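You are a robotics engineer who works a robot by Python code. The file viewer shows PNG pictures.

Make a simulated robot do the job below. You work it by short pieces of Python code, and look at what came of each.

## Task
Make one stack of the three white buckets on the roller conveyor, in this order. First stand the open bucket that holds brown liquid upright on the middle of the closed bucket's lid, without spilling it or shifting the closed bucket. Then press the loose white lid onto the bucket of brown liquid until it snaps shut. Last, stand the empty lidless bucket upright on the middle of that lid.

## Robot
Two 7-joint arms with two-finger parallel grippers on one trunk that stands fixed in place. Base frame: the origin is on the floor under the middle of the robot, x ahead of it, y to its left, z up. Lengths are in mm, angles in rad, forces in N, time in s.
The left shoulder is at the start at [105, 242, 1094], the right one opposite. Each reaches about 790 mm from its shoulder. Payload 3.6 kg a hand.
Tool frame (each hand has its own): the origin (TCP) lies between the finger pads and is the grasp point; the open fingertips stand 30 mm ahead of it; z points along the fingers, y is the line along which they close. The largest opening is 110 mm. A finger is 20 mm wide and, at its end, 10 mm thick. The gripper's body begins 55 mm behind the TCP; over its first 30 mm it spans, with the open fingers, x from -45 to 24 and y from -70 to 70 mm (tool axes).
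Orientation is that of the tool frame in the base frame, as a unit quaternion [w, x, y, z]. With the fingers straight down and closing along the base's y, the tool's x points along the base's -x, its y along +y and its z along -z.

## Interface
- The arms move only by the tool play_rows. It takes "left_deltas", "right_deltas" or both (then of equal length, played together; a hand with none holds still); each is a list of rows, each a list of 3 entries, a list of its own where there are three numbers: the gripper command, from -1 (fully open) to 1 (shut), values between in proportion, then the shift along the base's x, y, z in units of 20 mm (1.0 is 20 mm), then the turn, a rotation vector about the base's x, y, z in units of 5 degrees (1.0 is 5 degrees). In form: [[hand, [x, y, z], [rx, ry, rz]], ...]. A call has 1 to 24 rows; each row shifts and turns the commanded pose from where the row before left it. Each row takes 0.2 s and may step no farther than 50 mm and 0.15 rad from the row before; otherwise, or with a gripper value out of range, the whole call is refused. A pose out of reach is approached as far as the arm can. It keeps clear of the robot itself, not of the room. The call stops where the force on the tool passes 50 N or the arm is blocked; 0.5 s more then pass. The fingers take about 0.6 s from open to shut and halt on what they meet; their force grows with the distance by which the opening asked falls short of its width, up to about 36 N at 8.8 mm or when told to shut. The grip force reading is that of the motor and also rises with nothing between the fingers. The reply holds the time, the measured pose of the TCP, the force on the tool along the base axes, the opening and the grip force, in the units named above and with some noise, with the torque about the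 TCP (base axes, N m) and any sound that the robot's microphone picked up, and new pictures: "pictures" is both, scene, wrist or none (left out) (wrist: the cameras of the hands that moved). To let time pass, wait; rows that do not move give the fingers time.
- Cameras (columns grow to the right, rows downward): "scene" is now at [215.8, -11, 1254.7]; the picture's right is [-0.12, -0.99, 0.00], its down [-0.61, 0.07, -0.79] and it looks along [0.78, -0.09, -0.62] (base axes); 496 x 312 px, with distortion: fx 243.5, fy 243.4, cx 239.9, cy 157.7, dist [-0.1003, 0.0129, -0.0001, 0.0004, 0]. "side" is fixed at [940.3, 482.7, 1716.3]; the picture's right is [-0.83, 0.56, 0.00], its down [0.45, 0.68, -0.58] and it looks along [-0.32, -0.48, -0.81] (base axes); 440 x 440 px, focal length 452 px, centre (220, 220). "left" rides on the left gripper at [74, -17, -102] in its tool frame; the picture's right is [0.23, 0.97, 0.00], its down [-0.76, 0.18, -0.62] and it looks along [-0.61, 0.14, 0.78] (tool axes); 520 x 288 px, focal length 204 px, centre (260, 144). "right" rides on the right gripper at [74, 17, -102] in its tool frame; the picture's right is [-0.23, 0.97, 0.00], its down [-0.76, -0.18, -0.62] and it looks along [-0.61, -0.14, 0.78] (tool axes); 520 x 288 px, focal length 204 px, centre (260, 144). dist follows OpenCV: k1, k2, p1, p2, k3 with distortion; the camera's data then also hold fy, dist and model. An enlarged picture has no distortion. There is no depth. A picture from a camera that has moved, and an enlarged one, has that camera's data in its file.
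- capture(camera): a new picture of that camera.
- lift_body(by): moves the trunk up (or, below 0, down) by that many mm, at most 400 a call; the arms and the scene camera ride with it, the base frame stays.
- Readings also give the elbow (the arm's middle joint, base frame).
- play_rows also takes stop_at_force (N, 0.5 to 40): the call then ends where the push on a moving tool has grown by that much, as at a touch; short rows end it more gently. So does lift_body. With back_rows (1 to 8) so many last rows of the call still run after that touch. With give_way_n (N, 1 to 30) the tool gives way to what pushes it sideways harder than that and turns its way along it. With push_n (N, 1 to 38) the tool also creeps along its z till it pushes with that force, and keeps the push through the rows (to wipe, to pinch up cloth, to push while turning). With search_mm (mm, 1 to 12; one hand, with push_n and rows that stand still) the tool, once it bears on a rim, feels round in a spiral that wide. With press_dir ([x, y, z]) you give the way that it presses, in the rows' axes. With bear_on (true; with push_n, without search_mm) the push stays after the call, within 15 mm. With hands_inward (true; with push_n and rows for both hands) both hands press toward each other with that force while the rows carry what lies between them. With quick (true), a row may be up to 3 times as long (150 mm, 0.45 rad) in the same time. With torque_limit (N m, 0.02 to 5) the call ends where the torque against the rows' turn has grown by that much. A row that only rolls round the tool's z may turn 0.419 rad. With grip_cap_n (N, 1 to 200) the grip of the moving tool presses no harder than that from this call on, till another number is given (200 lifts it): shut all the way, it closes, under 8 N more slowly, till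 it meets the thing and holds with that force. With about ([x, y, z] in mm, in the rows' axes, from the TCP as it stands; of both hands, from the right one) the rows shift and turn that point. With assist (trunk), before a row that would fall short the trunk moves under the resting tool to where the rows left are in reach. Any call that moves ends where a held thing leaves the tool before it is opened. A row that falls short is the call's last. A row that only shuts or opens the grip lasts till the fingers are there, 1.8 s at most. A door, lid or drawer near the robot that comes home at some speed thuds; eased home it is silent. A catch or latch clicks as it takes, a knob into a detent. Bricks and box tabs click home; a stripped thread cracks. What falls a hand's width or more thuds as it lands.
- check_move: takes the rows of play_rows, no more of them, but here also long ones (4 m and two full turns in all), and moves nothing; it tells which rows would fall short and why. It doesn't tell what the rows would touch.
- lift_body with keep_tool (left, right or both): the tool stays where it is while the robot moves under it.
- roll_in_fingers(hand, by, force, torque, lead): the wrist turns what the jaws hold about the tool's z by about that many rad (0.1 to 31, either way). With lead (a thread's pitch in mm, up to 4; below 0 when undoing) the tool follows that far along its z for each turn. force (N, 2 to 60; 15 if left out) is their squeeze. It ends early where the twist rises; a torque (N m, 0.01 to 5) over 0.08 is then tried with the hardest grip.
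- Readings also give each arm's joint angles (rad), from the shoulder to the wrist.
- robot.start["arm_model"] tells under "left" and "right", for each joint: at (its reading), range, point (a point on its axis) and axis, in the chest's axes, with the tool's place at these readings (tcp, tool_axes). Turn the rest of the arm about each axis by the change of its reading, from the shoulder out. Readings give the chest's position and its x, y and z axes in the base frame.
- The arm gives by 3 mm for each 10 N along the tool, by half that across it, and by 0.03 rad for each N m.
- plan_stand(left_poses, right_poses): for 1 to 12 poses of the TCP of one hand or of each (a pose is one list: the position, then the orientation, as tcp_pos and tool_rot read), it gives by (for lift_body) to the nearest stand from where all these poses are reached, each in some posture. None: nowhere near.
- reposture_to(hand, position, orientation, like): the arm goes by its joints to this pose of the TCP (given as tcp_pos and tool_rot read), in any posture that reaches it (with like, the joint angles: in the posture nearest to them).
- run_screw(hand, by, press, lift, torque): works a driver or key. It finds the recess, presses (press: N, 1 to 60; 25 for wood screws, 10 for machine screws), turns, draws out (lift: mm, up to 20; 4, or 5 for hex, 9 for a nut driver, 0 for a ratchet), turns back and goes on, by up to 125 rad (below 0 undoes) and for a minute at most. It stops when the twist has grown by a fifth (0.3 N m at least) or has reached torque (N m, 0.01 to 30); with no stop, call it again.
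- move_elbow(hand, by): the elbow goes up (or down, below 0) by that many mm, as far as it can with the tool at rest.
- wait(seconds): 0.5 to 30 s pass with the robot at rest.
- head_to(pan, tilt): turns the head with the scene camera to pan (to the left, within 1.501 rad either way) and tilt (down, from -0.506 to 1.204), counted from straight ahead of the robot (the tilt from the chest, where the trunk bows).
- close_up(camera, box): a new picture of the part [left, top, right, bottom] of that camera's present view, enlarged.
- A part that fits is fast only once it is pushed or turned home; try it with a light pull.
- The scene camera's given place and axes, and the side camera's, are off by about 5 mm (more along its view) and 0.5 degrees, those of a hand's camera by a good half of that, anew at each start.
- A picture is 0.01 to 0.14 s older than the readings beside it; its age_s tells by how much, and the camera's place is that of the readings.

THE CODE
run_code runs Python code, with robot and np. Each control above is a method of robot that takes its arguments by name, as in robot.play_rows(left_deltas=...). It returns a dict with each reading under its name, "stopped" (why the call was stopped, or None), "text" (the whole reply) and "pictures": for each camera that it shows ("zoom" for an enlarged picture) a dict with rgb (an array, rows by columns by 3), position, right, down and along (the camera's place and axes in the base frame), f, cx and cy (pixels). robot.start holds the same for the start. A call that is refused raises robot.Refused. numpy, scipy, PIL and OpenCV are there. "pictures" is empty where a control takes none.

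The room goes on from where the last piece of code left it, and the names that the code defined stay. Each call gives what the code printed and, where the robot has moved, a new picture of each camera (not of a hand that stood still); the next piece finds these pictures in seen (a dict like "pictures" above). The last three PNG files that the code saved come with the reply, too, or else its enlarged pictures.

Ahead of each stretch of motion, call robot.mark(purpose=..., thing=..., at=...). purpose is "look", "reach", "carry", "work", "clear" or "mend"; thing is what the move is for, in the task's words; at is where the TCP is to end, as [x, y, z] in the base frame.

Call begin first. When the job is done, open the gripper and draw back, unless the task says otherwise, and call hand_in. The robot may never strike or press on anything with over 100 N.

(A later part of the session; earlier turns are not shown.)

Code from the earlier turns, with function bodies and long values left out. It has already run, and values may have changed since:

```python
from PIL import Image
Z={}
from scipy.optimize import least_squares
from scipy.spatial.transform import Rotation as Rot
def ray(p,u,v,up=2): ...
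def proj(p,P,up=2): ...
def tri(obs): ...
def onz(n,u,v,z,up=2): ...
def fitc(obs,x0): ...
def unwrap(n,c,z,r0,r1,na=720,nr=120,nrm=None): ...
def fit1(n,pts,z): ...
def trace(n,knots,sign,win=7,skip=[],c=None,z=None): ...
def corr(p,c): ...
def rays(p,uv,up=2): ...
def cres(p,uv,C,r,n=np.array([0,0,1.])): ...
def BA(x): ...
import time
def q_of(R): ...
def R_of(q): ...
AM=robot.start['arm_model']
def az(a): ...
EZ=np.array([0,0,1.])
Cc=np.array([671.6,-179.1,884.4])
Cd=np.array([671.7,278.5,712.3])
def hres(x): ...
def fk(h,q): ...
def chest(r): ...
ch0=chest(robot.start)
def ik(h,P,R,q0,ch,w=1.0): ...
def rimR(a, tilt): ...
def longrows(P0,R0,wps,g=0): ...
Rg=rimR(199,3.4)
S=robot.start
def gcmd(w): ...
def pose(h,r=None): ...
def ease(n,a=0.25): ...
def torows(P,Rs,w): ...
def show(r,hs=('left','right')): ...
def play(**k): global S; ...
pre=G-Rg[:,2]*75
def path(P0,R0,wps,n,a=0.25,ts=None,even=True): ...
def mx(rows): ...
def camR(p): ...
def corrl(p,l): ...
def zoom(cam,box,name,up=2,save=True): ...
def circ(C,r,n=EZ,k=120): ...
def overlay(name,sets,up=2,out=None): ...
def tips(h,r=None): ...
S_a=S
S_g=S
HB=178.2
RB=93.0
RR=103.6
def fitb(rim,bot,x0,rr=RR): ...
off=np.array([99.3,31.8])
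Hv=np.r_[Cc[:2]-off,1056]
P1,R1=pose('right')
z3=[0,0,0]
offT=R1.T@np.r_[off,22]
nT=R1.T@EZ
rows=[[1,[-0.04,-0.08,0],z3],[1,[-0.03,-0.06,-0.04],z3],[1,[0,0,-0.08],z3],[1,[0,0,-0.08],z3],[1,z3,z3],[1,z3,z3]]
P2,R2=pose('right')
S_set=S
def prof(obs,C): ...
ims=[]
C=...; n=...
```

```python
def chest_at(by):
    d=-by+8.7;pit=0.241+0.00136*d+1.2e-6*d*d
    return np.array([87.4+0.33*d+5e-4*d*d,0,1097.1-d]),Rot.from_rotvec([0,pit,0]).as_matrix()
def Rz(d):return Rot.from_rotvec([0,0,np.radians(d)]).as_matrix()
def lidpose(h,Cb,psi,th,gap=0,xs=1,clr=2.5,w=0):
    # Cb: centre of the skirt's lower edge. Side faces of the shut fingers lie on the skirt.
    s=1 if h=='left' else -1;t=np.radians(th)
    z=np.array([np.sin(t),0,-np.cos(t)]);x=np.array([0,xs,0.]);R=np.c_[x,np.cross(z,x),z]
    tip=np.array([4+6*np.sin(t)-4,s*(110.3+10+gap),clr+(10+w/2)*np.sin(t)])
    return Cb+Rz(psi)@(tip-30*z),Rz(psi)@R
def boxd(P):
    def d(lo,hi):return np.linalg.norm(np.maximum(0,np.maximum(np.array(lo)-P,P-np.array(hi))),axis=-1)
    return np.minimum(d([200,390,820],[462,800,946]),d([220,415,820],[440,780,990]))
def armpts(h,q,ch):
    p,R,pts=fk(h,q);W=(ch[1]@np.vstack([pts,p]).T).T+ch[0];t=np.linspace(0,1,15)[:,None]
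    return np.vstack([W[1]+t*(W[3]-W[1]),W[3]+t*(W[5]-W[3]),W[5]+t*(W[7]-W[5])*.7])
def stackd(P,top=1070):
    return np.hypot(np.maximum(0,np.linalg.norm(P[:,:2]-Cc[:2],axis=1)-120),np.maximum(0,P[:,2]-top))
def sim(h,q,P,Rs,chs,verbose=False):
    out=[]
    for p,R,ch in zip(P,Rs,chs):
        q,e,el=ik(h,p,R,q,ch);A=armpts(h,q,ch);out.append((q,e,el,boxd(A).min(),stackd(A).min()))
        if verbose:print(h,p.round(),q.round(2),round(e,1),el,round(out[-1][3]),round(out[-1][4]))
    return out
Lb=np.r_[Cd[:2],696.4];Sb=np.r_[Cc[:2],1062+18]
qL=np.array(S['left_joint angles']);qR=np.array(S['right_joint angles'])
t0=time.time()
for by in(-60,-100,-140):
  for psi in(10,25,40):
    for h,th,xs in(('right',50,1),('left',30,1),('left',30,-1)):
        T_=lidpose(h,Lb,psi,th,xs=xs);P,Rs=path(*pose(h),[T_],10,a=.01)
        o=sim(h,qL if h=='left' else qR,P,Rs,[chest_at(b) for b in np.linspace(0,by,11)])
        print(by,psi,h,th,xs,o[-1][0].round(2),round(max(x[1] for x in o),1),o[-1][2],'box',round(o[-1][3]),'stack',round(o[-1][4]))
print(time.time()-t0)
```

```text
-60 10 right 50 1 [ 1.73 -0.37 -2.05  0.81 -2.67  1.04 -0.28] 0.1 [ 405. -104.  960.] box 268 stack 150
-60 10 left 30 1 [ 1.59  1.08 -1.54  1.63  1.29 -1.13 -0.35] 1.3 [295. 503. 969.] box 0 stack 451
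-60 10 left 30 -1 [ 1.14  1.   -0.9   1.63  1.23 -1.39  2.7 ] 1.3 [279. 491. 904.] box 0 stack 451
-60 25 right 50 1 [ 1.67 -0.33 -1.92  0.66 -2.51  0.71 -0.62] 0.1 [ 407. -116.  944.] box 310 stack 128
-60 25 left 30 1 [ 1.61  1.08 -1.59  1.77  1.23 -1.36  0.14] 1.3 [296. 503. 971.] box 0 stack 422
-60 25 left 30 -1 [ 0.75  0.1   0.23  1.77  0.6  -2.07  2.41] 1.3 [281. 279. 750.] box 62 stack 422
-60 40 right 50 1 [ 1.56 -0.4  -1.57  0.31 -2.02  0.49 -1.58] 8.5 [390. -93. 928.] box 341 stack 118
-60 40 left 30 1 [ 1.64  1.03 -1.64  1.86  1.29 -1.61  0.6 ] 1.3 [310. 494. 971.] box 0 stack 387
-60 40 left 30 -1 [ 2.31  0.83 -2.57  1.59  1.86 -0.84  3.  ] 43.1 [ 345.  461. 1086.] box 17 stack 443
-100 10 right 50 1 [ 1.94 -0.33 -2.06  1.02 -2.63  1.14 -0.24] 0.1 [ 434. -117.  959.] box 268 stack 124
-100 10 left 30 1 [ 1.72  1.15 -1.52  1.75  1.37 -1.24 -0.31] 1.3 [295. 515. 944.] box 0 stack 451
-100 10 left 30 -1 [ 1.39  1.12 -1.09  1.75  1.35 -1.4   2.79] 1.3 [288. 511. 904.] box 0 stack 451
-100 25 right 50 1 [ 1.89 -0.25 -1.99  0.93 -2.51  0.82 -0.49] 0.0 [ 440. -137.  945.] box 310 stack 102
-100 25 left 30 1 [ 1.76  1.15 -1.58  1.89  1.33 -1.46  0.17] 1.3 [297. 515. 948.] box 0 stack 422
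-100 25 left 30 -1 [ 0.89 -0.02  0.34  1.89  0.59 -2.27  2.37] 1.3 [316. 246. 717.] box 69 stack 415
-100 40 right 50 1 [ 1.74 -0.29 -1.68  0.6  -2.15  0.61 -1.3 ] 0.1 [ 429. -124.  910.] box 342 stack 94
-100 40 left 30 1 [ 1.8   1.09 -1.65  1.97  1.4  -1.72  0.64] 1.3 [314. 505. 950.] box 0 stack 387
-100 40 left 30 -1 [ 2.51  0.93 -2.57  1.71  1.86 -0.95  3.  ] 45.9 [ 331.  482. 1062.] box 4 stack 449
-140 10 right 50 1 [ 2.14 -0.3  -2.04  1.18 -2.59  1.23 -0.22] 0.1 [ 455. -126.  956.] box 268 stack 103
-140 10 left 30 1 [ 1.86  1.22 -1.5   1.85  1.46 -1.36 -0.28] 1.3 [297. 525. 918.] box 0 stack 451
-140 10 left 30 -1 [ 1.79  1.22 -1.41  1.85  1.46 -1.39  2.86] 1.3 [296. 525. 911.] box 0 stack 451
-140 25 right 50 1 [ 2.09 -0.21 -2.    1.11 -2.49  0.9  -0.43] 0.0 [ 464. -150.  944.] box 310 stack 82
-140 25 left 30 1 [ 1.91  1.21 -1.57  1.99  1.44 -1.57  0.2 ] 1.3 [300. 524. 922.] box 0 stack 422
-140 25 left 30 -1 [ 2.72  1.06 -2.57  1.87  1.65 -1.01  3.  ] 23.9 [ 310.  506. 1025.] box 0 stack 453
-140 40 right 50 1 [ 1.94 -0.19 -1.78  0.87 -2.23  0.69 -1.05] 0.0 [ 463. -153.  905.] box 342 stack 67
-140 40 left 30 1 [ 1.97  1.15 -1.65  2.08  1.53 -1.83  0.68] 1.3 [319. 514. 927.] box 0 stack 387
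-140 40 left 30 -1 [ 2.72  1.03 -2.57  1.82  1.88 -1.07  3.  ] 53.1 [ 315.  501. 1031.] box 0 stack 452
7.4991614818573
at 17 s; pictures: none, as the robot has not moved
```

```python
def ik3(h,P,R,q0,ch,q3):
    rg=np.array(AM[h]['range']);q0=np.clip(q0,rg[:,0]+.03,rg[:,1]-.03)
    def f(q):
        p,Rq,_=fk(h,q)
        return np.r_[ch[1]@p+ch[0]-P,200*Rot.from_matrix(ch[1]@Rq@R.T).as_rotvec(),100*(q[2]-q3)]
    s=least_squares(f,q0,bounds=(rg[:,0],rg[:,1]));pts=fk(h,s.x)[2]
    return s.x,np.abs(s.fun).max(),(ch[1]@pts[3]+ch[0]).round()
for by,yy in((-60,278.5),(0,140)):
  for psi in((10,20,30) if by else (0,10)):
    for th in(25,40):
      for q3 in(-2.2,-2.5):
        T_=lidpose('left',np.array([671.7,yy,696.4]),psi,th,xs=1);ch=chest_at(by)
        q,e,el=ik3('left',*T_,np.array([2.2,.8,q3,1.7,1.8,-1.2,0.]),ch,q3);A=armpts('left',q,ch);d=boxd(A)
        print(by,yy,psi,th,q3,q.round(2),round(e,1),el,'box upper/fore/hand',d[:15].min().round(),d[15:30].min().round(),d[30:].min().round())
for q3 in(-1.8,-2.0,-2.2,-2.5):
    print(ik3('left',*pose('left'),qL,chest(S),q3))
for by in(-60,0,50):
  for psi in(-10,0,15):
    for th in(25,35,45):
        T_=lidpose('left',Sb,psi,th,xs=1);ch=chest_at(by)
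        q,e,el=ik('left',*T_,np.array([2.4,.1,-2,1.0,2,-2,0.]),ch,w=.3)
        print('stack',by,psi,th,q.round(2),round(e,1),el)
```

```text
-60 278.5 10 25 -2.2 [ 2.07  0.97 -2.2   1.56  1.52 -0.91 -0.38] 0.0 [ 327.  485. 1036.] box upper/fore/hand 42.0 0.0 100.0
-60 278.5 10 25 -2.5 [ 2.24  0.86 -2.5   1.56  1.57 -0.72 -0.37] 0.0 [ 342.  468. 1071.] box upper/fore/hand 68.0 9.0 100.0
-60 278.5 10 40 -2.2 [ 2.01  1.06 -2.2   1.74  0.91 -0.82  0.05] 0.0 [ 304.  503. 1023.] box upper/fore/hand 33.0 0.0 56.0
-60 278.5 10 40 -2.5 [ 2.21  0.96 -2.5   1.74  0.84 -0.71  0.21] 0.0 [ 322.  487. 1057.] box upper/fore/hand 56.0 0.0 56.0
-60 278.5 20 25 -2.2 [ 2.08  0.98 -2.2   1.66  1.43 -1.03 -0.04] 0.0 [ 324.  488. 1038.] box upper/fore/hand 43.0 0.0 89.0
-60 278.5 20 25 -2.5 [ 2.26  0.87 -2.5   1.66  1.46 -0.85 -0.01] 0.0 [ 339.  470. 1074.] box upper/fore/hand 70.0 2.0 89.0
-60 278.5 20 40 -2.2 [ 2.01  1.05 -2.2   1.83  0.92 -1.06  0.35] 0.0 [ 308.  500. 1023.] box upper/fore/hand 33.0 0.0 60.0
-60 278.5 20 40 -2.5 [ 2.21  0.94 -2.5   1.83  0.88 -0.94  0.5 ] 0.0 [ 327.  483. 1059.] box upper/fore/hand 59.0 0.0 60.0
-60 278.5 30 25 -2.2 [ 2.08  0.97 -2.2   1.75  1.41 -1.17  0.27] 0.0 [ 326.  486. 1039.] box upper/fore/hand 44.0 0.0 88.0
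-60 278.5 30 25 -2.5 [ 2.27  0.86 -2.5   1.75  1.42 -0.98  0.3 ] 0.0 [ 342.  466. 1077.] box upper/fore/hand 73.0 13.0 88.0
-60 278.5 30 40 -2.2 [ 2.01  1.   -2.2   1.9   0.99 -1.28  0.63] 0.0 [ 320.  492. 1024.] box upper/fore/hand 33.0 0.0 81.0
-60 278.5 30 40 -2.5 [ 2.21  0.88 -2.5   1.9   0.98 -1.15  0.76] 0.0 [ 340.  471. 1063.] box upper/fore/hand 62.0 6.0 81.0
0 140 0 25 -2.2 [ 1.82  0.58 -2.2   1.34  1.47 -0.78 -0.33] 0.0 [ 382.  394. 1065.] box upper/fore/hand 78.0 64.0 176.0
0 140 0 25 -2.5 [ 1.96  0.46 -2.5   1.34  1.57 -0.57 -0.32] 0.0 [ 397.  365. 1099.] box upper/fore/hand 120.0 96.0 176.0
0 140 0 40 -2.2 [ 1.77  0.67 -2.2   1.52  0.79 -0.76  0.22] 0.0 [ 367.  416. 1052.] box upper/fore/hand 62.0 40.0 148.0
0 140 0 40 -2.5 [ 1.93  0.54 -2.5   1.52  0.7  -0.63  0.48] 0.0 [ 387.  386. 1089.] box upper/fore/hand 103.0 75.0 148.0
0 140 10 25 -2.2 [ 1.83  0.59 -2.2   1.45  1.37 -0.91  0.02] 0.0 [ 381.  397. 1068.] box upper/fore/hand 80.0 67.0 178.0
0 140 10 25 -2.5 [ 1.98  0.46 -2.5   1.45  1.43 -0.69  0.08] 0.0 [ 396.  366. 1105.] box upper/fore/hand 126.0 102.0 178.0
0 140 10 40 -2.2 [ 1.77  0.65 -2.2   1.61  0.83 -0.99  0.49] 0.0 [ 371.  411. 1052.] box upper/fore/hand 62.0 47.0 164.0
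0 140 10 40 -2.5 [ 1.94  0.51 -2.5   1.61  0.8  -0.85  0.7 ] 0.0 [ 391.  378. 1093.] box upper/fore/hand 109.0 88.0 164.0
(array([ 2.49173993,  0.75939172, -1.80219984,  1.59022428,  2.86234   , -2.25567187,  1.64131481]), np.float64(1.7194616583725453), array([ 306.,  436., 1232.]))
(array([ 2.6226952 ,  0.72550544, -1.99880968,  1.58900227,  2.86234   , -2.10676582,  1.49426185]), np.float64(1.383864984326349), array([ 293.,  429., 1256.]))
(array([ 2.74545325,  0.67989362, -2.18697693,  1.60519873,  2.86234   , -1.95125502,  1.35164567]), np.float64(4.25345682120934), array([ 278.,  419., 1280.]))
(array([ 2.8963205 ,  0.60115723, -2.42141499,  1.65411941,  2.86234   , -1.73377677,  1.17054421]), np.float64(12.368624635705764), array([ 256.,  402., 1310.]))
stack -60 -10 25 [ 2.4  -0.38 -1.43  0.22  2.16 -1.93 -0.5 ] 4.4 [ 374.   99. 1158.]
stack -60 -10 35 [ 2.36 -0.14 -1.43  0.77  1.97 -1.81 -0.25] 0.0 [ 403.  169. 1159.]
stack -60 -10 45 [ 2.31 -0.02 -1.41  1.08  1.75 -1.72 -0.1 ] 0.0 [ 415.  207. 1149.]
stack -60 0 25 [ 2.42 -0.36 -1.45  0.34  2.19 -2.04 -0.18] 0.5 [ 375.  105. 1162.]
stack -60 0 35 [ 2.39 -0.15 -1.45  0.85  2.01 -1.94  0.05] 0.0 [ 399.  166. 1165.]
stack -60 0 45 [ 2.36 -0.06 -1.45  1.11  1.8  -1.87  0.19] 0.0 [ 408.  194. 1159.]
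stack -60 15 25 [ 2.44 -0.34 -1.47  0.5   2.27 -2.21  0.29] 0.2 [ 374.  109. 1168.]
stack -60 15 35 [ 2.44 -0.23 -1.51  0.84  2.13 -2.13  0.44] 0.0 [ 386.  143. 1175.]
stack -60 15 45 [ 2.44 -0.17 -1.54  1.06  1.98 -2.09  0.56] 0.0 [ 391.  159. 1175.]
stack 0 -10 25 [ 2.2  -0.37 -1.49  0.26  2.09 -1.81 -0.54] 1.7 [ 369.  102. 1189.]
stack 0 -10 35 [ 2.17 -0.11 -1.51  0.84  1.88 -1.66 -0.27] 0.0 [ 396.  178. 1191.]
stack 0 -10 45 [ 2.15 -0.   -1.53  1.12  1.66 -1.55 -0.1 ] 0.0 [ 404.  212. 1186.]
stack 0 0 25 [ 2.21 -0.28 -1.5   0.52  2.09 -1.91 -0.16] 0.1 [ 379.  127. 1195.]
stack 0 0 35 [ 2.2  -0.12 -1.53  0.92  1.9  -1.79  0.03] 0.0 [ 393.  175. 1197.]
stack 0 0 45 [ 2.19 -0.04 -1.55  1.16  1.7  -1.73  0.18] 0.0 [ 399.  199. 1194.]
stack 0 15 25 [ 2.23 -0.28 -1.52  0.64  2.15 -2.07  0.29] 0.1 [ 376.  126. 1201.]
stack 0 15 35 [ 2.24 -0.2  -1.57  0.92  2.01 -2.    0.43] 0.0 [ 383.  152. 1206.]
stack 0 15 45 [ 2.24 -0.16 -1.6   1.11  1.85 -1.98  0.56] 0.0 [ 387.  164. 1205.]
stack 50 -10 25 [ 2.04 -0.35 -1.52  0.29  2.01 -1.7  -0.57] 0.9 [ 365.  106. 1215.]
stack 50 -10 35 [ 2.02 -0.11 -1.55  0.85  1.79 -1.56 -0.28] 0.0 [ 390.  180. 1215.]
stack 50 -10 45 [ 2.    0.   -1.57  1.12  1.55 -1.46 -0.11] 0.0 [ 397.  212. 1209.]
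stack 50 0 25 [ 2.05 -0.26 -1.53  0.57  1.99 -1.8  -0.18] 0.1 [ 375.  134. 1220.]
stack 50 0 35 [ 2.04 -0.11 -1.56  0.94  1.79 -1.7   0.02] 0.0 [ 388.  177. 1220.]
stack 50 0 45 [ 2.02 -0.04 -1.59  1.16  1.58 -1.65  0.18] 0.0 [ 394.  200. 1215.]
stack 50 15 25 [ 2.07 -0.26 -1.55  0.69  2.04 -1.96  0.27] 0.1 [ 373.  132. 1225.]
stack 50 15 35 [ 2.07 -0.19 -1.58  0.95  1.88 -1.92  0.42] 0.0 [ 380.  154. 1226.]
stack 50 15 45 [ 2.05 -0.15 -1.61  1.12  1.71 -1.93  0.57] 0.0 [ 385.  165. 1222.]
at 17 s; pictures: none, as the robot has not moved
```

```python
zoom('scene',[150,232,205,267],'s_br');zoom('side',[228,252,301,325],'d_br');zoom('left',[160,8,240,56],'l_br')
```

```text
at 17 s; pictures: s_br.png, d_br.png, l_br.png
```

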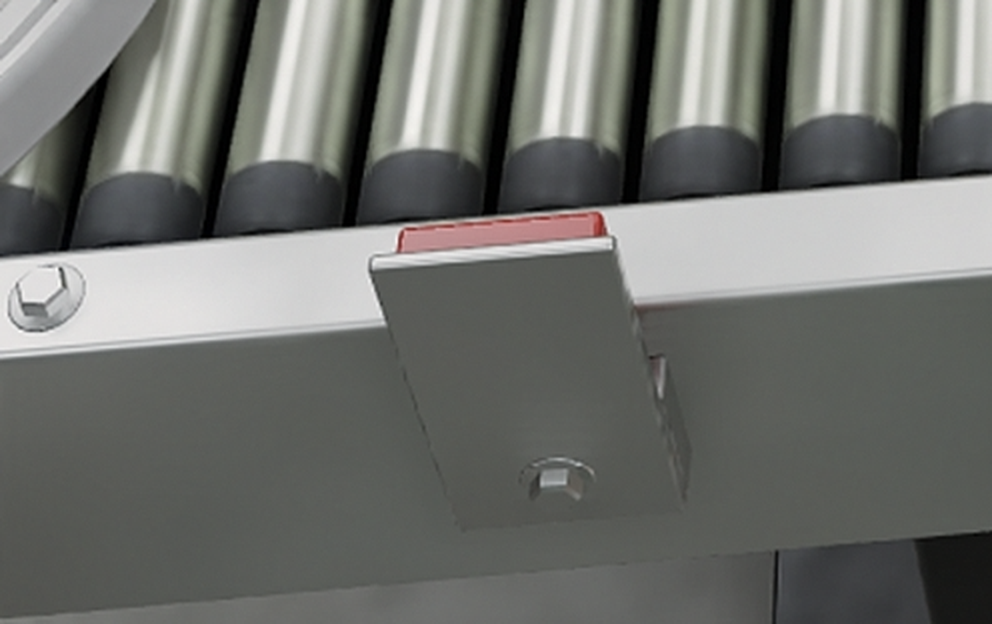

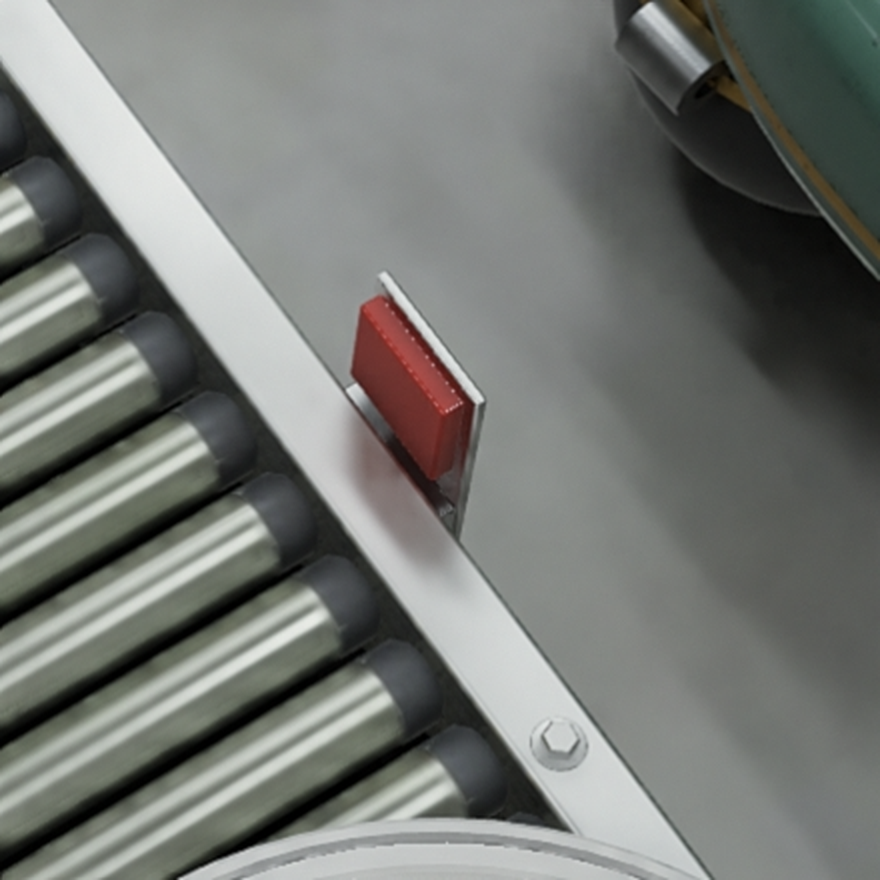

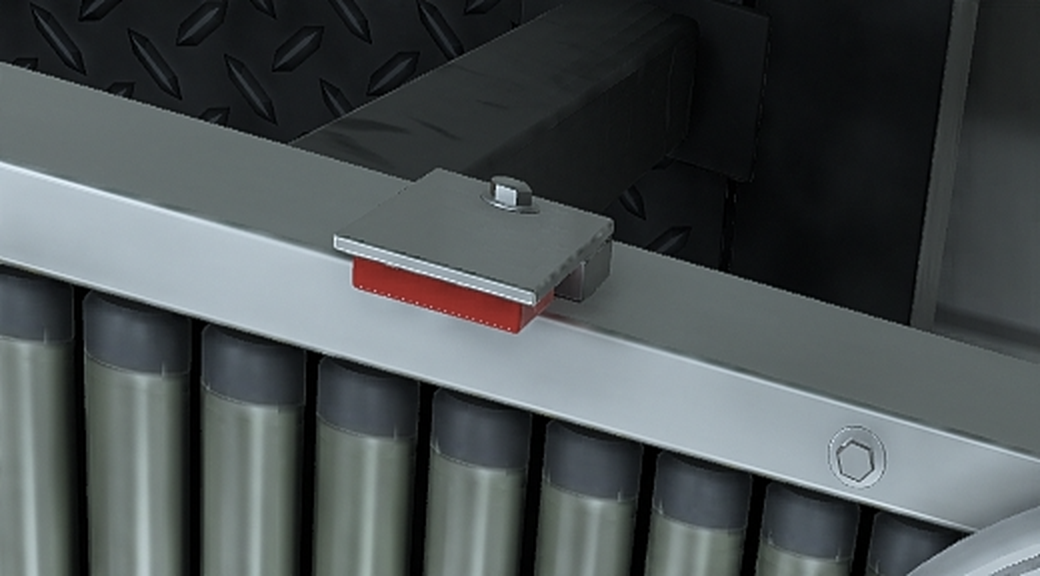

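```python
def line(x0,z,ya=-100,yb=400,k=51):
    y=np.linspace(ya,yb,k);return np.c_[x0+0.0313*(y-115),y,np.full(k,z)]
for cam,box,n in(('scene',[110,150,245,215],'s_gr'),('side',[140,265,260,385],'d_gr'),('left',[90,90,250,165],'l_gr')):
    zoom(cam,box,n,save=False);overlay(n,[line(790,725),line(790,745),line(803,753)])
```

```text
at 17 s; pictures: s_gr.png, d_gr.png, l_gr.png
```

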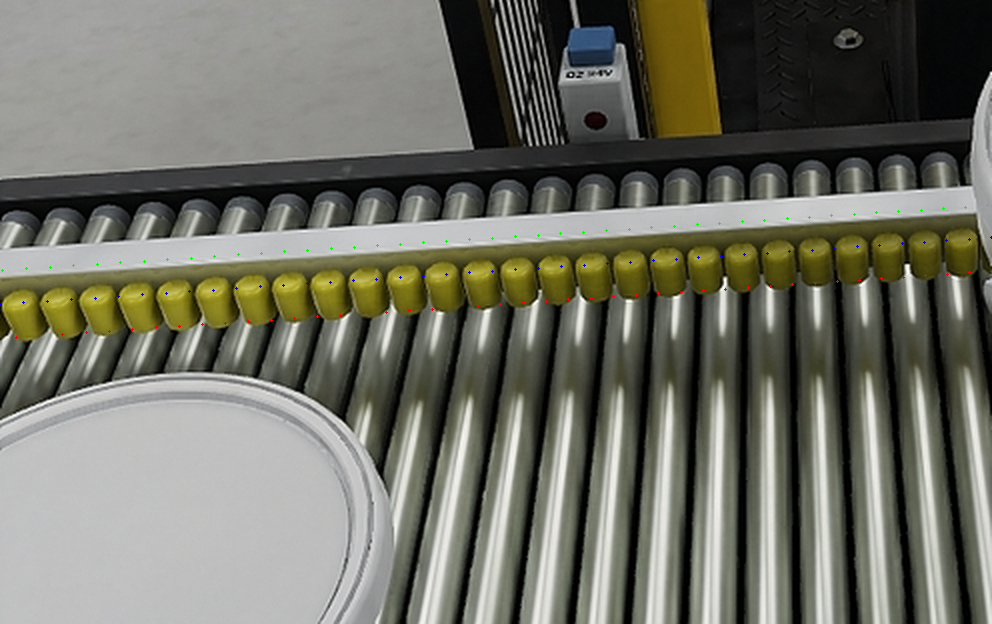

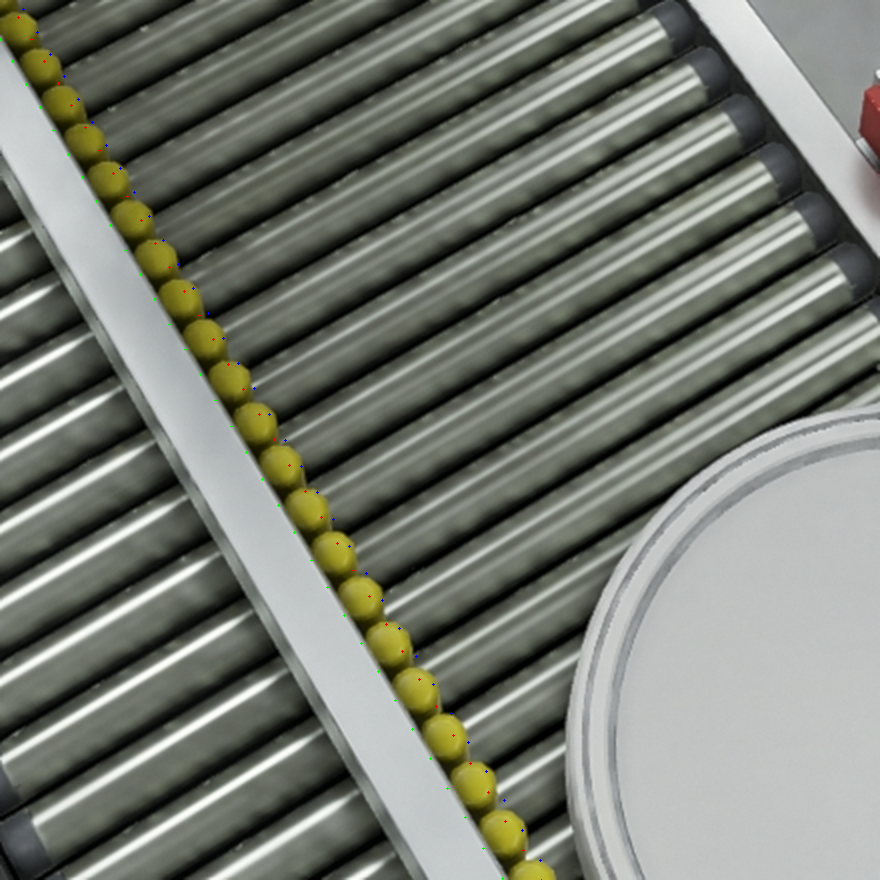

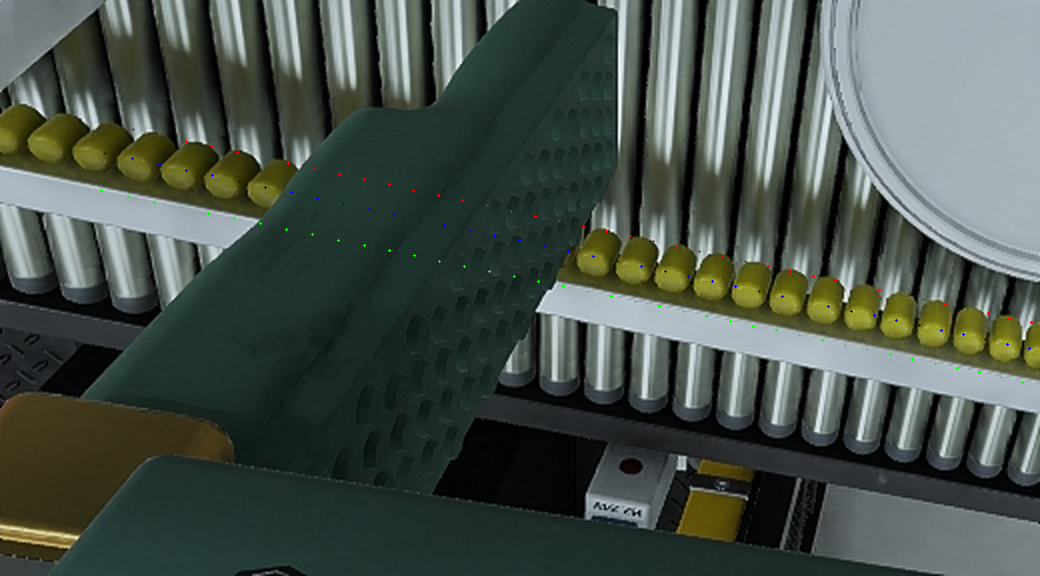

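```python
print('red L',tri([('s_br',402,228),('d_br',447,413),('l_br',519,333)]),'red R',tri([('s_br',601,212),('d_br',362,305),('l_br',354,288)]))
print('plate L',tri([('s_br',370,262),('d_br',483,403),('l_br',535,298)]),'bolt',tri([('s_br',42,287),('d_br',562,739),('l_br',856,462)]),'washer',tri([('s_br',46,298),('d_br',559,745),('l_br',856,457)]))
def leanR(yaw,th,roll=0):
    # fingers point down and toward azimuth yaw; roll 0: closing line level, camera on top; roll 90: camera to the left
    t=np.radians(th);z=np.array([np.sin(t),0,-np.cos(t)]);x0=np.array([np.cos(t),0,np.sin(t)]);r=np.radians(roll)
    x=np.cos(r)*x0+np.sin(r)*np.array([0,1.,0]);return Rz(yaw)@np.c_[x,np.cross(z,x),z]
ch=chest(S)
for yaw,th,roll,pt in((35,45,0,[640,222]),(30,50,0,[645,215]),(20,50,0,[640,215]),(30,45,90,[655,200]),(10,48,90,[640,205])):
    R=leanR(yaw,th,roll);Pt=np.r_[pt,708+10*np.sin(np.radians(th))]-30*R[:,2]
    P,Rs=path(*pose('right'),[(np.array([565,-212,1120]),pose('right')[1]),(np.array([530,0,1050]),leanR(25,20,(roll+90)/2)),(Pt+40*EZ,R),(Pt,R)],12,a=.01)
    o=sim('right',qR,P,Rs,[ch]*13);print(yaw,th,roll,pt,o[-1][0].round(2),round(max(x[1] for x in o),1),o[-1][2],'stack',[round(x[4]) for x in o])
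```

```text
red L (array([561.7, 124.6, 726.8]), [0.7, 0.7, 1.1]) red R (array([561.1,  95.3, 726.5]), [0.7, 0.7, 1.2])
plate L (array([555. , 127.8, 729.2]), [0.5, 0.5, 0.8]) bolt (array([576.3, 185.3, 699.9]), [0.6, 0.5, 0.9]) washer (array([576.3, 185.1, 696.9]), [0.5, 0.3, 0.8])
35 45 0 [640, 222] [ 1.4  -0.4  -1.75  0.61 -2.57  0.71  0.66] 0.4 [359. -94. 967.] stack [28, 97, 96, 86, 90, 110, 135, 156, 139, 130, 136, 159, 187]
30 50 0 [645, 215] [ 1.46 -0.4  -1.98  0.68 -2.69  0.69  1.1 ] 0.2 [365. -97. 975.] stack [28, 98, 96, 86, 91, 112, 137, 157, 143, 135, 139, 159, 186]
20 50 0 [640, 215] [ 1.43 -0.4  -1.91  0.73 -2.86  0.89  1.19] 7.5 [361. -95. 971.] stack [28, 100, 95, 85, 92, 114, 141, 162, 154, 148, 152, 178, 195]
30 45 90 [655, 200] [ 1.45 -0.38 -1.86  0.62 -2.54  0.72 -0.76] 0.2 [ 366. -100.  975.] stack [28, 89, 97, 86, 91, 114, 140, 157, 141, 131, 136, 154, 176]
10 48 90 [640, 205] [ 1.45 -0.4  -1.91  0.76 -2.86  1.04 -0.33] 15.1 [364. -95. 976.] stack [28, 90, 97, 86, 92, 116, 145, 168, 161, 156, 167, 188, 195]
at 17 s; pictures: none, as the robot has not moved
```

```python
P0,R0=pose('right')
end=P0-R0[:,2]*85
robot.mark(purpose='clear',thing='open bucket that holds brown liquid',at=end.tolist())
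P,Rs=path(P0,R0,[(end,R0)],6,a=.35)
rows=[[gcmd(8),z3,z3],[gcmd(16),z3,z3],[gcmd(34),z3,z3],[gcmd(34),z3,z3]]+torows(P,Rs,34)
play(right_deltas=rows)
C2=np.r_[Cc[:2],1063.]
for cam,box,n in(('right',None,'r_b'),('scene',[230,55,360,150],'s_b'),('side',[85,85,210,210],'d_b')):
    zoom(cam,box,n,save=False);overlay(n,[circ(C2,RR),circ(Cc,104.9),tips('right')])
S_b=S
```

```text
t 21.5 stopped None chest [90.6, -0.4, 1088.8]
  right [565.8, -215.1, 1122.6] [0.021, 0.582, 0.813, 0.028] F [0.7, -0.2, -1.1] M [0.0, 0.01, 0.0] open 34.2 0.1 
    q [2.44, 0.602, -1.803, 1.384, -1.869, 2.138, -1.871] elbow [336.5, -397.6, 1234.4]
  * right joints allow a turn about the tool's z of [5.236, -1.047]
at 22 s; pictures: scene, right, side, r_b.png, s_b.png, d_b.png
```

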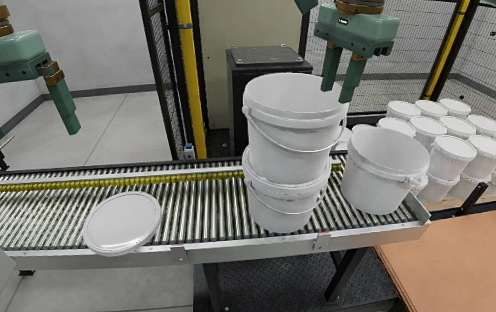

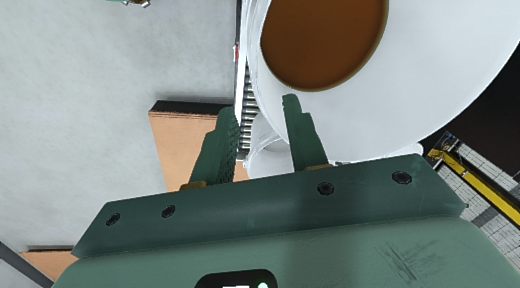

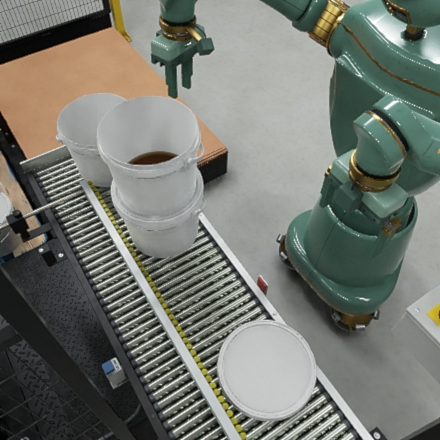

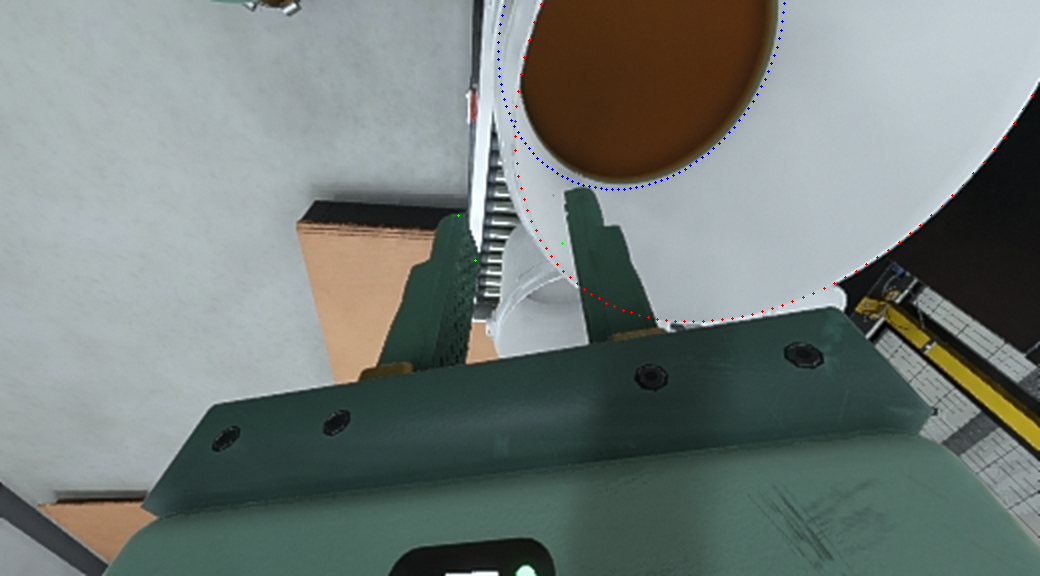

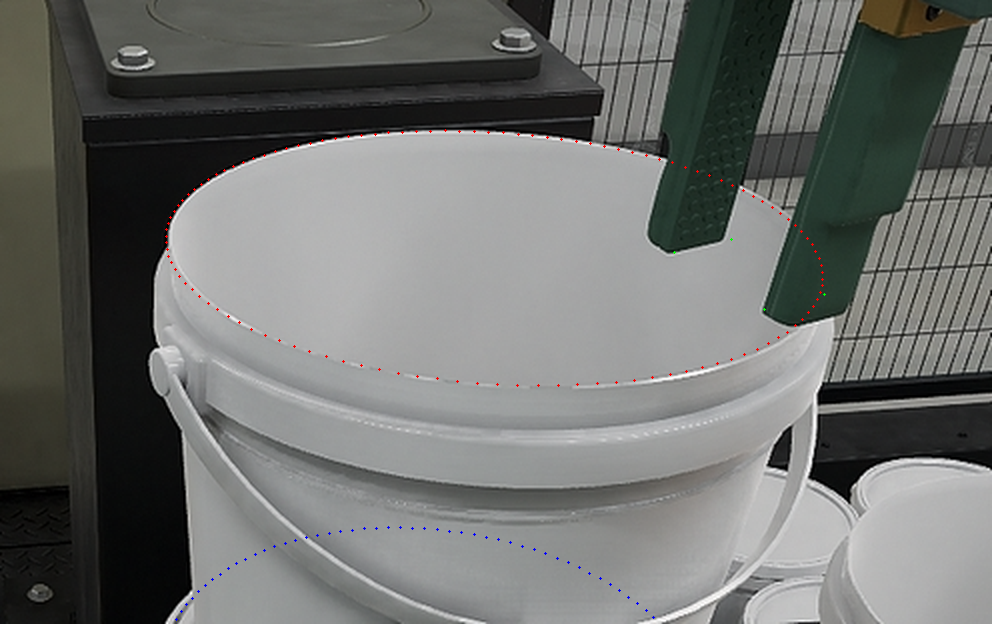

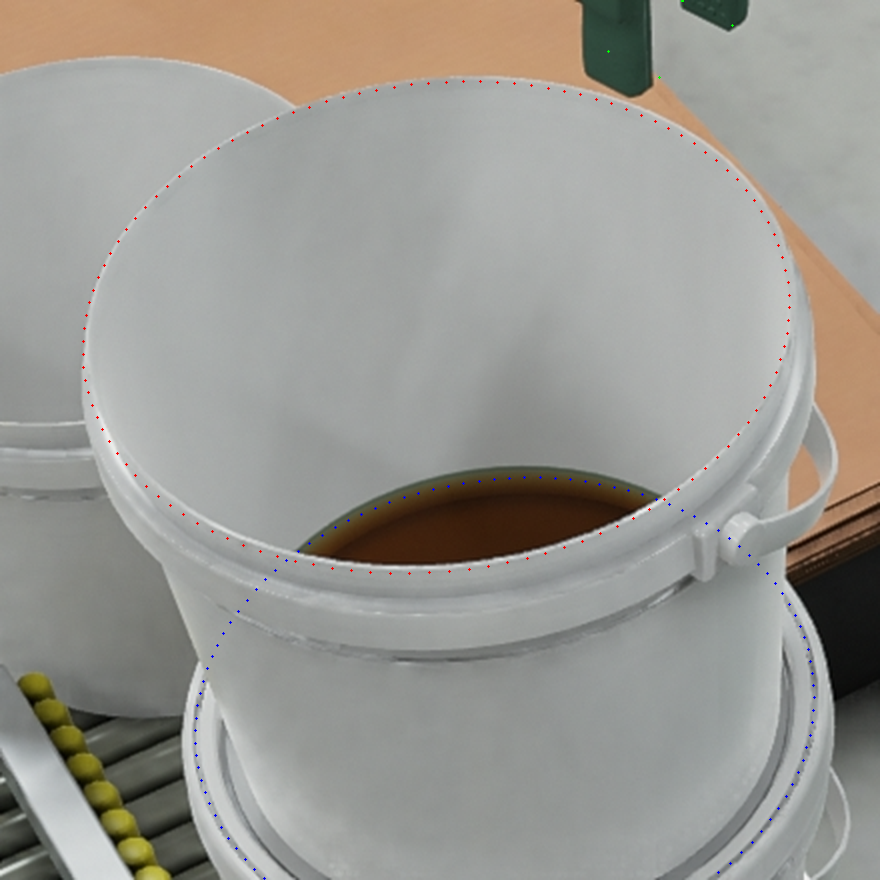

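```python
c=np.r_[C2[:2],RR]
Tb={'d_b':trace('d_b',[(0,40),(1080,40)],1,win=10,c=c,z=1063),'s_b':trace('s_b',[(0,40),(1080,40)],1,win=10,c=c,z=1063,skip=[(60,420)])}
def res(x):return np.concatenate([cres(Z[k],uv,x[:3],RR) for k,uv in Tb.items()])
s=least_squares(res,C2,loss='soft_l1');print(s.x,np.std(s.fun));C2=s.x.copy()
ch=chest(S);qL=np.array(S['left_joint angles'])
RL=leanR(15,33,90)
def tcp_for_edge(pt,R,th): # pt: middle of the lowest fingertip edge
    yy=R[:,1]*(1 if R[2,1]>0 else -1);return np.array(pt)+10*yy-30*R[:,2]
A0=tcp_for_edge([673,228,708],RL,33);A1=A0+[1,-120,0]
Lb=np.array([672.5,158.5,696.4]);SQ=lidpose('left',Lb,15,33)[0]
Hi=np.array([640,225,900.])
for q3 in(-2.3,-2.45):
    qh,e,el=ik3('left',Hi,RL,np.array([2.2,.5,q3,1.5,1.5,-1.2,0.2]),ch,q3);print('like',qh.round(2),e,el)
    for t in np.linspace(0,1,7):
        q=qL+t*(qh-qL);p,R,_=fk('left',q);A=armpts('left',q,ch);print('  ',(ch[1]@p+ch[0]).round(),(ch[1]@R)[:,2].round(2),round(boxd(A).min()))
    P,Rs=path(Hi,RL,[(A0,RL),(A1,RL),(A1+30*EZ,RL),(SQ+[-3,12,25],RL),(SQ+[-3,12,0],RL)],10,a=.01)
    o=sim('left',qh,P,Rs,[ch]*11,True)
```

```text
[ 670.21540938 -180.37403613 1063.17358969] 0.6422612424896177
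like [ 2.28  0.56 -2.3   1.73  1.56 -1.12  0.29] 2.2737367544323206e-13 [ 365.  390. 1188.]
   [ 513.  248. 1121.] [-0. -0. -1.] 182
   [ 540.  245. 1081.] [ 0.06  0.06 -1.  ] 182
   [ 566.  244. 1041.] [ 0.14  0.12 -0.98] 181
   [ 590.  243. 1003.] [ 0.23  0.17 -0.96] 180
   [612. 241. 968.] [ 0.34  0.19 -0.92] 179
   [630. 235. 934.] [ 0.44  0.19 -0.88] 178
   [640. 225. 900.] [ 0.53  0.14 -0.84] 177
left [640. 225. 900.] [ 2.05  0.68 -1.96  1.73  1.51 -1.4   0.28] 0.0 [ 365.  417. 1131.] 133 279
left [648. 225. 848.] [ 1.83  0.68 -1.83  1.67  1.36 -1.4   0.27] 0.0 [ 370.  415. 1080.] 85 277
left [656. 226. 797.] [ 1.67  0.65 -1.76  1.57  1.23 -1.35  0.23] 0.0 [ 372.  406. 1039.] 49 275
left [664. 226. 745.] [ 1.54  0.59 -1.71  1.43  1.11 -1.26  0.18] 0.0 [ 372.  392. 1003.] 26 273
left [666. 181. 739.] [ 1.49  0.48 -1.67  1.38  1.1  -1.33  0.23] 0.0 [383. 359. 988.] 52 229
left [666. 128. 739.] [ 1.47  0.35 -1.63  1.3   1.1  -1.41  0.29] 0.0 [394. 320. 978.] 77 178
left [666. 106. 768.] [ 1.5   0.31 -1.59  1.32  1.16 -1.51  0.32] 0.0 [400. 308. 988.] 92 157
left [655. 157. 767.] [ 1.48  0.47 -1.57  1.46  1.14 -1.5   0.29] 0.0 [384. 356. 987.] 53 209
left [643. 207. 765.] [ 1.46  0.62 -1.55  1.57  1.11 -1.46  0.24] 0.0 [363. 398. 988.] 17 261
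left [631. 258. 761.] [ 1.43  0.76 -1.53  1.64  1.08 -1.39  0.17] 0.0 [337. 435. 990.] 0 313
left [626. 283. 730.] [ 1.36  0.8  -1.53  1.6   1.   -1.28  0.12] 0.0 [324. 444. 978.] 0 339
like [ 2.37  0.48 -2.45  1.73  1.58 -0.98  0.29] 8.729056612931511e-14 [ 365.  369. 1213.]
   [ 513.  248. 1121.] [-0. -0. -1.] 182
   [ 539.  241. 1080.] [ 0.05  0.06 -1.  ] 184
   [ 565.  237. 1040.] [ 0.14  0.12 -0.98] 185
   [ 591.  236. 1001.] [ 0.24  0.17 -0.96] 186
   [613. 235. 966.] [ 0.34  0.2  -0.92] 188
   [630. 231. 932.] [ 0.45  0.19 -0.87] 189
   [640. 225. 900.] [ 0.53  0.14 -0.84] 191
left [640. 225. 900.] [ 2.08  0.67 -2.    1.73  1.52 -1.36  0.29] 0.0 [ 365.  415. 1138.] 139 279
left [648. 225. 848.] [ 1.85  0.68 -1.85  1.67  1.37 -1.39  0.27] 0.0 [ 370.  415. 1083.] 88 277
left [656. 226. 797.] [ 1.68  0.65 -1.77  1.57  1.23 -1.34  0.24] 0.0 [ 372.  406. 1040.] 50 275
left [664. 226. 745.] [ 1.54  0.59 -1.72  1.43  1.12 -1.26  0.18] 0.0 [ 372.  392. 1004.] 27 273
left [666. 181. 739.] [ 1.5   0.48 -1.67  1.38  1.1  -1.33  0.24] 0.0 [383. 359. 989.] 53 229
left [666. 128. 739.] [ 1.47  0.35 -1.63  1.3   1.1  -1.41  0.29] 0.0 [394. 320. 979.] 78 178
left [666. 106. 768.] [ 1.5   0.31 -1.59  1.32  1.16 -1.51  0.32] 0.0 [400. 308. 988.] 92 157
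left [655. 157. 767.] [ 1.48  0.47 -1.57  1.46  1.14 -1.5   0.3 ] 0.0 [384. 356. 987.] 53 209
left [643. 207. 765.] [ 1.46  0.62 -1.55  1.57  1.11 -1.46  0.25] 0.0 [363. 398. 988.] 17 261
left [631. 258. 761.] [ 1.43  0.76 -1.54  1.64  1.09 -1.39  0.17] 0.0 [338. 435. 991.] 0 313
left [626. 283. 730.] [ 1.36  0.8  -1.54  1.6   1.   -1.28  0.12] 0.0 [324. 444. 979.] 0 339
at 22 s; pictures: none, as the robot has not moved
```

```python
def ikm(h,P,R,q0,ch):
    q=np.array(q0,float);rg=np.array(AM[h]['range'])
    def f(q):
        p,Rq,_=fk(h,q);return np.r_[ch[1]@p+ch[0]-P,200*Rot.from_matrix(ch[1]@Rq@R.T).as_rotvec()]
    for it in range(12):
        e=f(q)
        if np.abs(e).max()<.02:break
        J=np.array([(f(q+1e-5*d)-e)/1e-5 for d in np.eye(7)]).T
        q=np.clip(q-J.T@np.linalg.solve(J@J.T+25*np.eye(6),e),rg[:,0],rg[:,1])
    return q,np.abs(f(q)).max(),(ch[1]@fk(h,q)[2][3]+ch[0]).round()
def simm(h,q,P,Rs,ch,every=0):
    out=[]
    for i,(p,R) in enumerate(zip(P,Rs)):
        q,e,el=ikm(h,p,R,q,ch);A=armpts(h,q,ch);out.append((q,e,el,boxd(A).min(),stackd(A).min()))
        if every and(i%every==0 or i==len(P)-1):print(h,p.round(),q.round(2),round(e,1),el,'box',round(out[-1][3]),'stack',round(out[-1][4]))
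    return out
q=np.array(robot.start['right_joint angles'])
P,Rs=path(*pose('right',robot.start),[(pre+[-8,-8,45],Rg),(pre,Rg)],15);o=simm('right',q,P,Rs,ch0);print(o[-1][0].round(3),S_a['right_joint angles'])
P,Rs=path(*pose('right',S_a),[pose('right',S_g)],6);o=simm('right',np.array(S_a['right_joint angles']),P,Rs,ch0);print(o[-1][0].round(3),S_g['right_joint angles'])
P,Rs=path(*pose('right',S_g),[(np.array([575,26,1060]),Rg),(Hv,Rg),pose('right',S_set)],20);o=simm('right',np.array(S_g['right_joint angles']),P,Rs,ch);print(o[-1][0].round(3),S_set['right_joint angles'])
P,Rs=path(*pose('right',S_set),[pose('right',S_b)],6);o=simm('right',np.array(S_set['right_joint angles']),P,Rs,ch);print(o[-1][0].round(3),S_b['right_joint angles'])
print(S['left_joint angles'])
P,Rs=path(Hi,RL,[(A0,RL),(A1,RL),(A1+30*EZ,RL),(SQ+[-3,12,25],RL),(SQ+[-3,12,0],RL)],30,a=.01)
o=simm('left',qh,P,Rs,ch,3)
```

```text
[ 1.944  0.079 -1.684  1.228 -2.009  1.783 -1.316] [1.944, 0.084, -1.681, 1.236, -2.012, 1.785, -1.316]
[ 1.801  0.07  -1.719  1.204 -2.073  1.657 -1.27 ] [1.806, 0.073, -1.728, 1.21, -2.065, 1.649, -1.265]
[ 2.248  0.669 -1.738  1.531 -1.934  1.98  -1.705] [2.269, 0.668, -1.768, 1.536, -1.906, 1.957, -1.693]
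[ 2.439  0.601 -1.804  1.383 -1.872  2.142 -1.872] [2.44, 0.602, -1.803, 1.384, -1.869, 2.138, -1.871]
[2.475, 0.759, -1.777, 1.581, 2.88, -2.288, 1.667]
left [640. 225. 900.] [ 2.37  0.48 -2.45  1.73  1.58 -0.98  0.29] 0.0 [ 365.  369. 1213.] box 191 stack 279
left [648. 225. 848.] [ 2.24  0.45 -2.46  1.67  1.45 -0.92  0.36] 0.0 [ 382.  361. 1181.] box 170 stack 277
left [656. 226. 797.] [ 2.11  0.42 -2.47  1.57  1.34 -0.87  0.4 ] 0.0 [ 397.  351. 1144.] box 147 stack 275
left [664. 226. 745.] [ 1.97  0.37 -2.47  1.43  1.25 -0.81  0.42] 0.0 [ 407.  338. 1104.] box 129 stack 273
left [666. 181. 739.] [ 1.93  0.26 -2.44  1.38  1.3  -0.86  0.46] 0.0 [ 416.  304. 1095.] box 152 stack 229
left [666. 128. 739.] [ 1.9   0.14 -2.41  1.3   1.38 -0.92  0.49] 0.0 [ 422.  266. 1088.] box 178 stack 178
left [666. 106. 768.] [ 1.96  0.11 -2.38  1.32  1.47 -0.97  0.48] 0.0 [ 422.  255. 1106.] box 197 stack 157
left [655. 157. 767.] [ 2.    0.24 -2.42  1.46  1.36 -0.93  0.52] 0.0 [ 416.  297. 1118.] box 173 stack 209
left [643. 207. 765.] [ 2.03  0.37 -2.47  1.57  1.25 -0.89  0.53] 0.0 [ 405.  338. 1124.] box 144 stack 261
left [631. 258. 761.] [ 2.05  0.5  -2.51  1.64  1.15 -0.84  0.51] 0.0 [ 389.  377. 1126.] box 110 stack 313
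left [626. 283. 730.] [ 1.98  0.55 -2.52  1.6   1.03 -0.8   0.52] 0.0 [ 385.  390. 1104.] box 82 stack 339
at 22 s; pictures: none, as the robot has not moved
```

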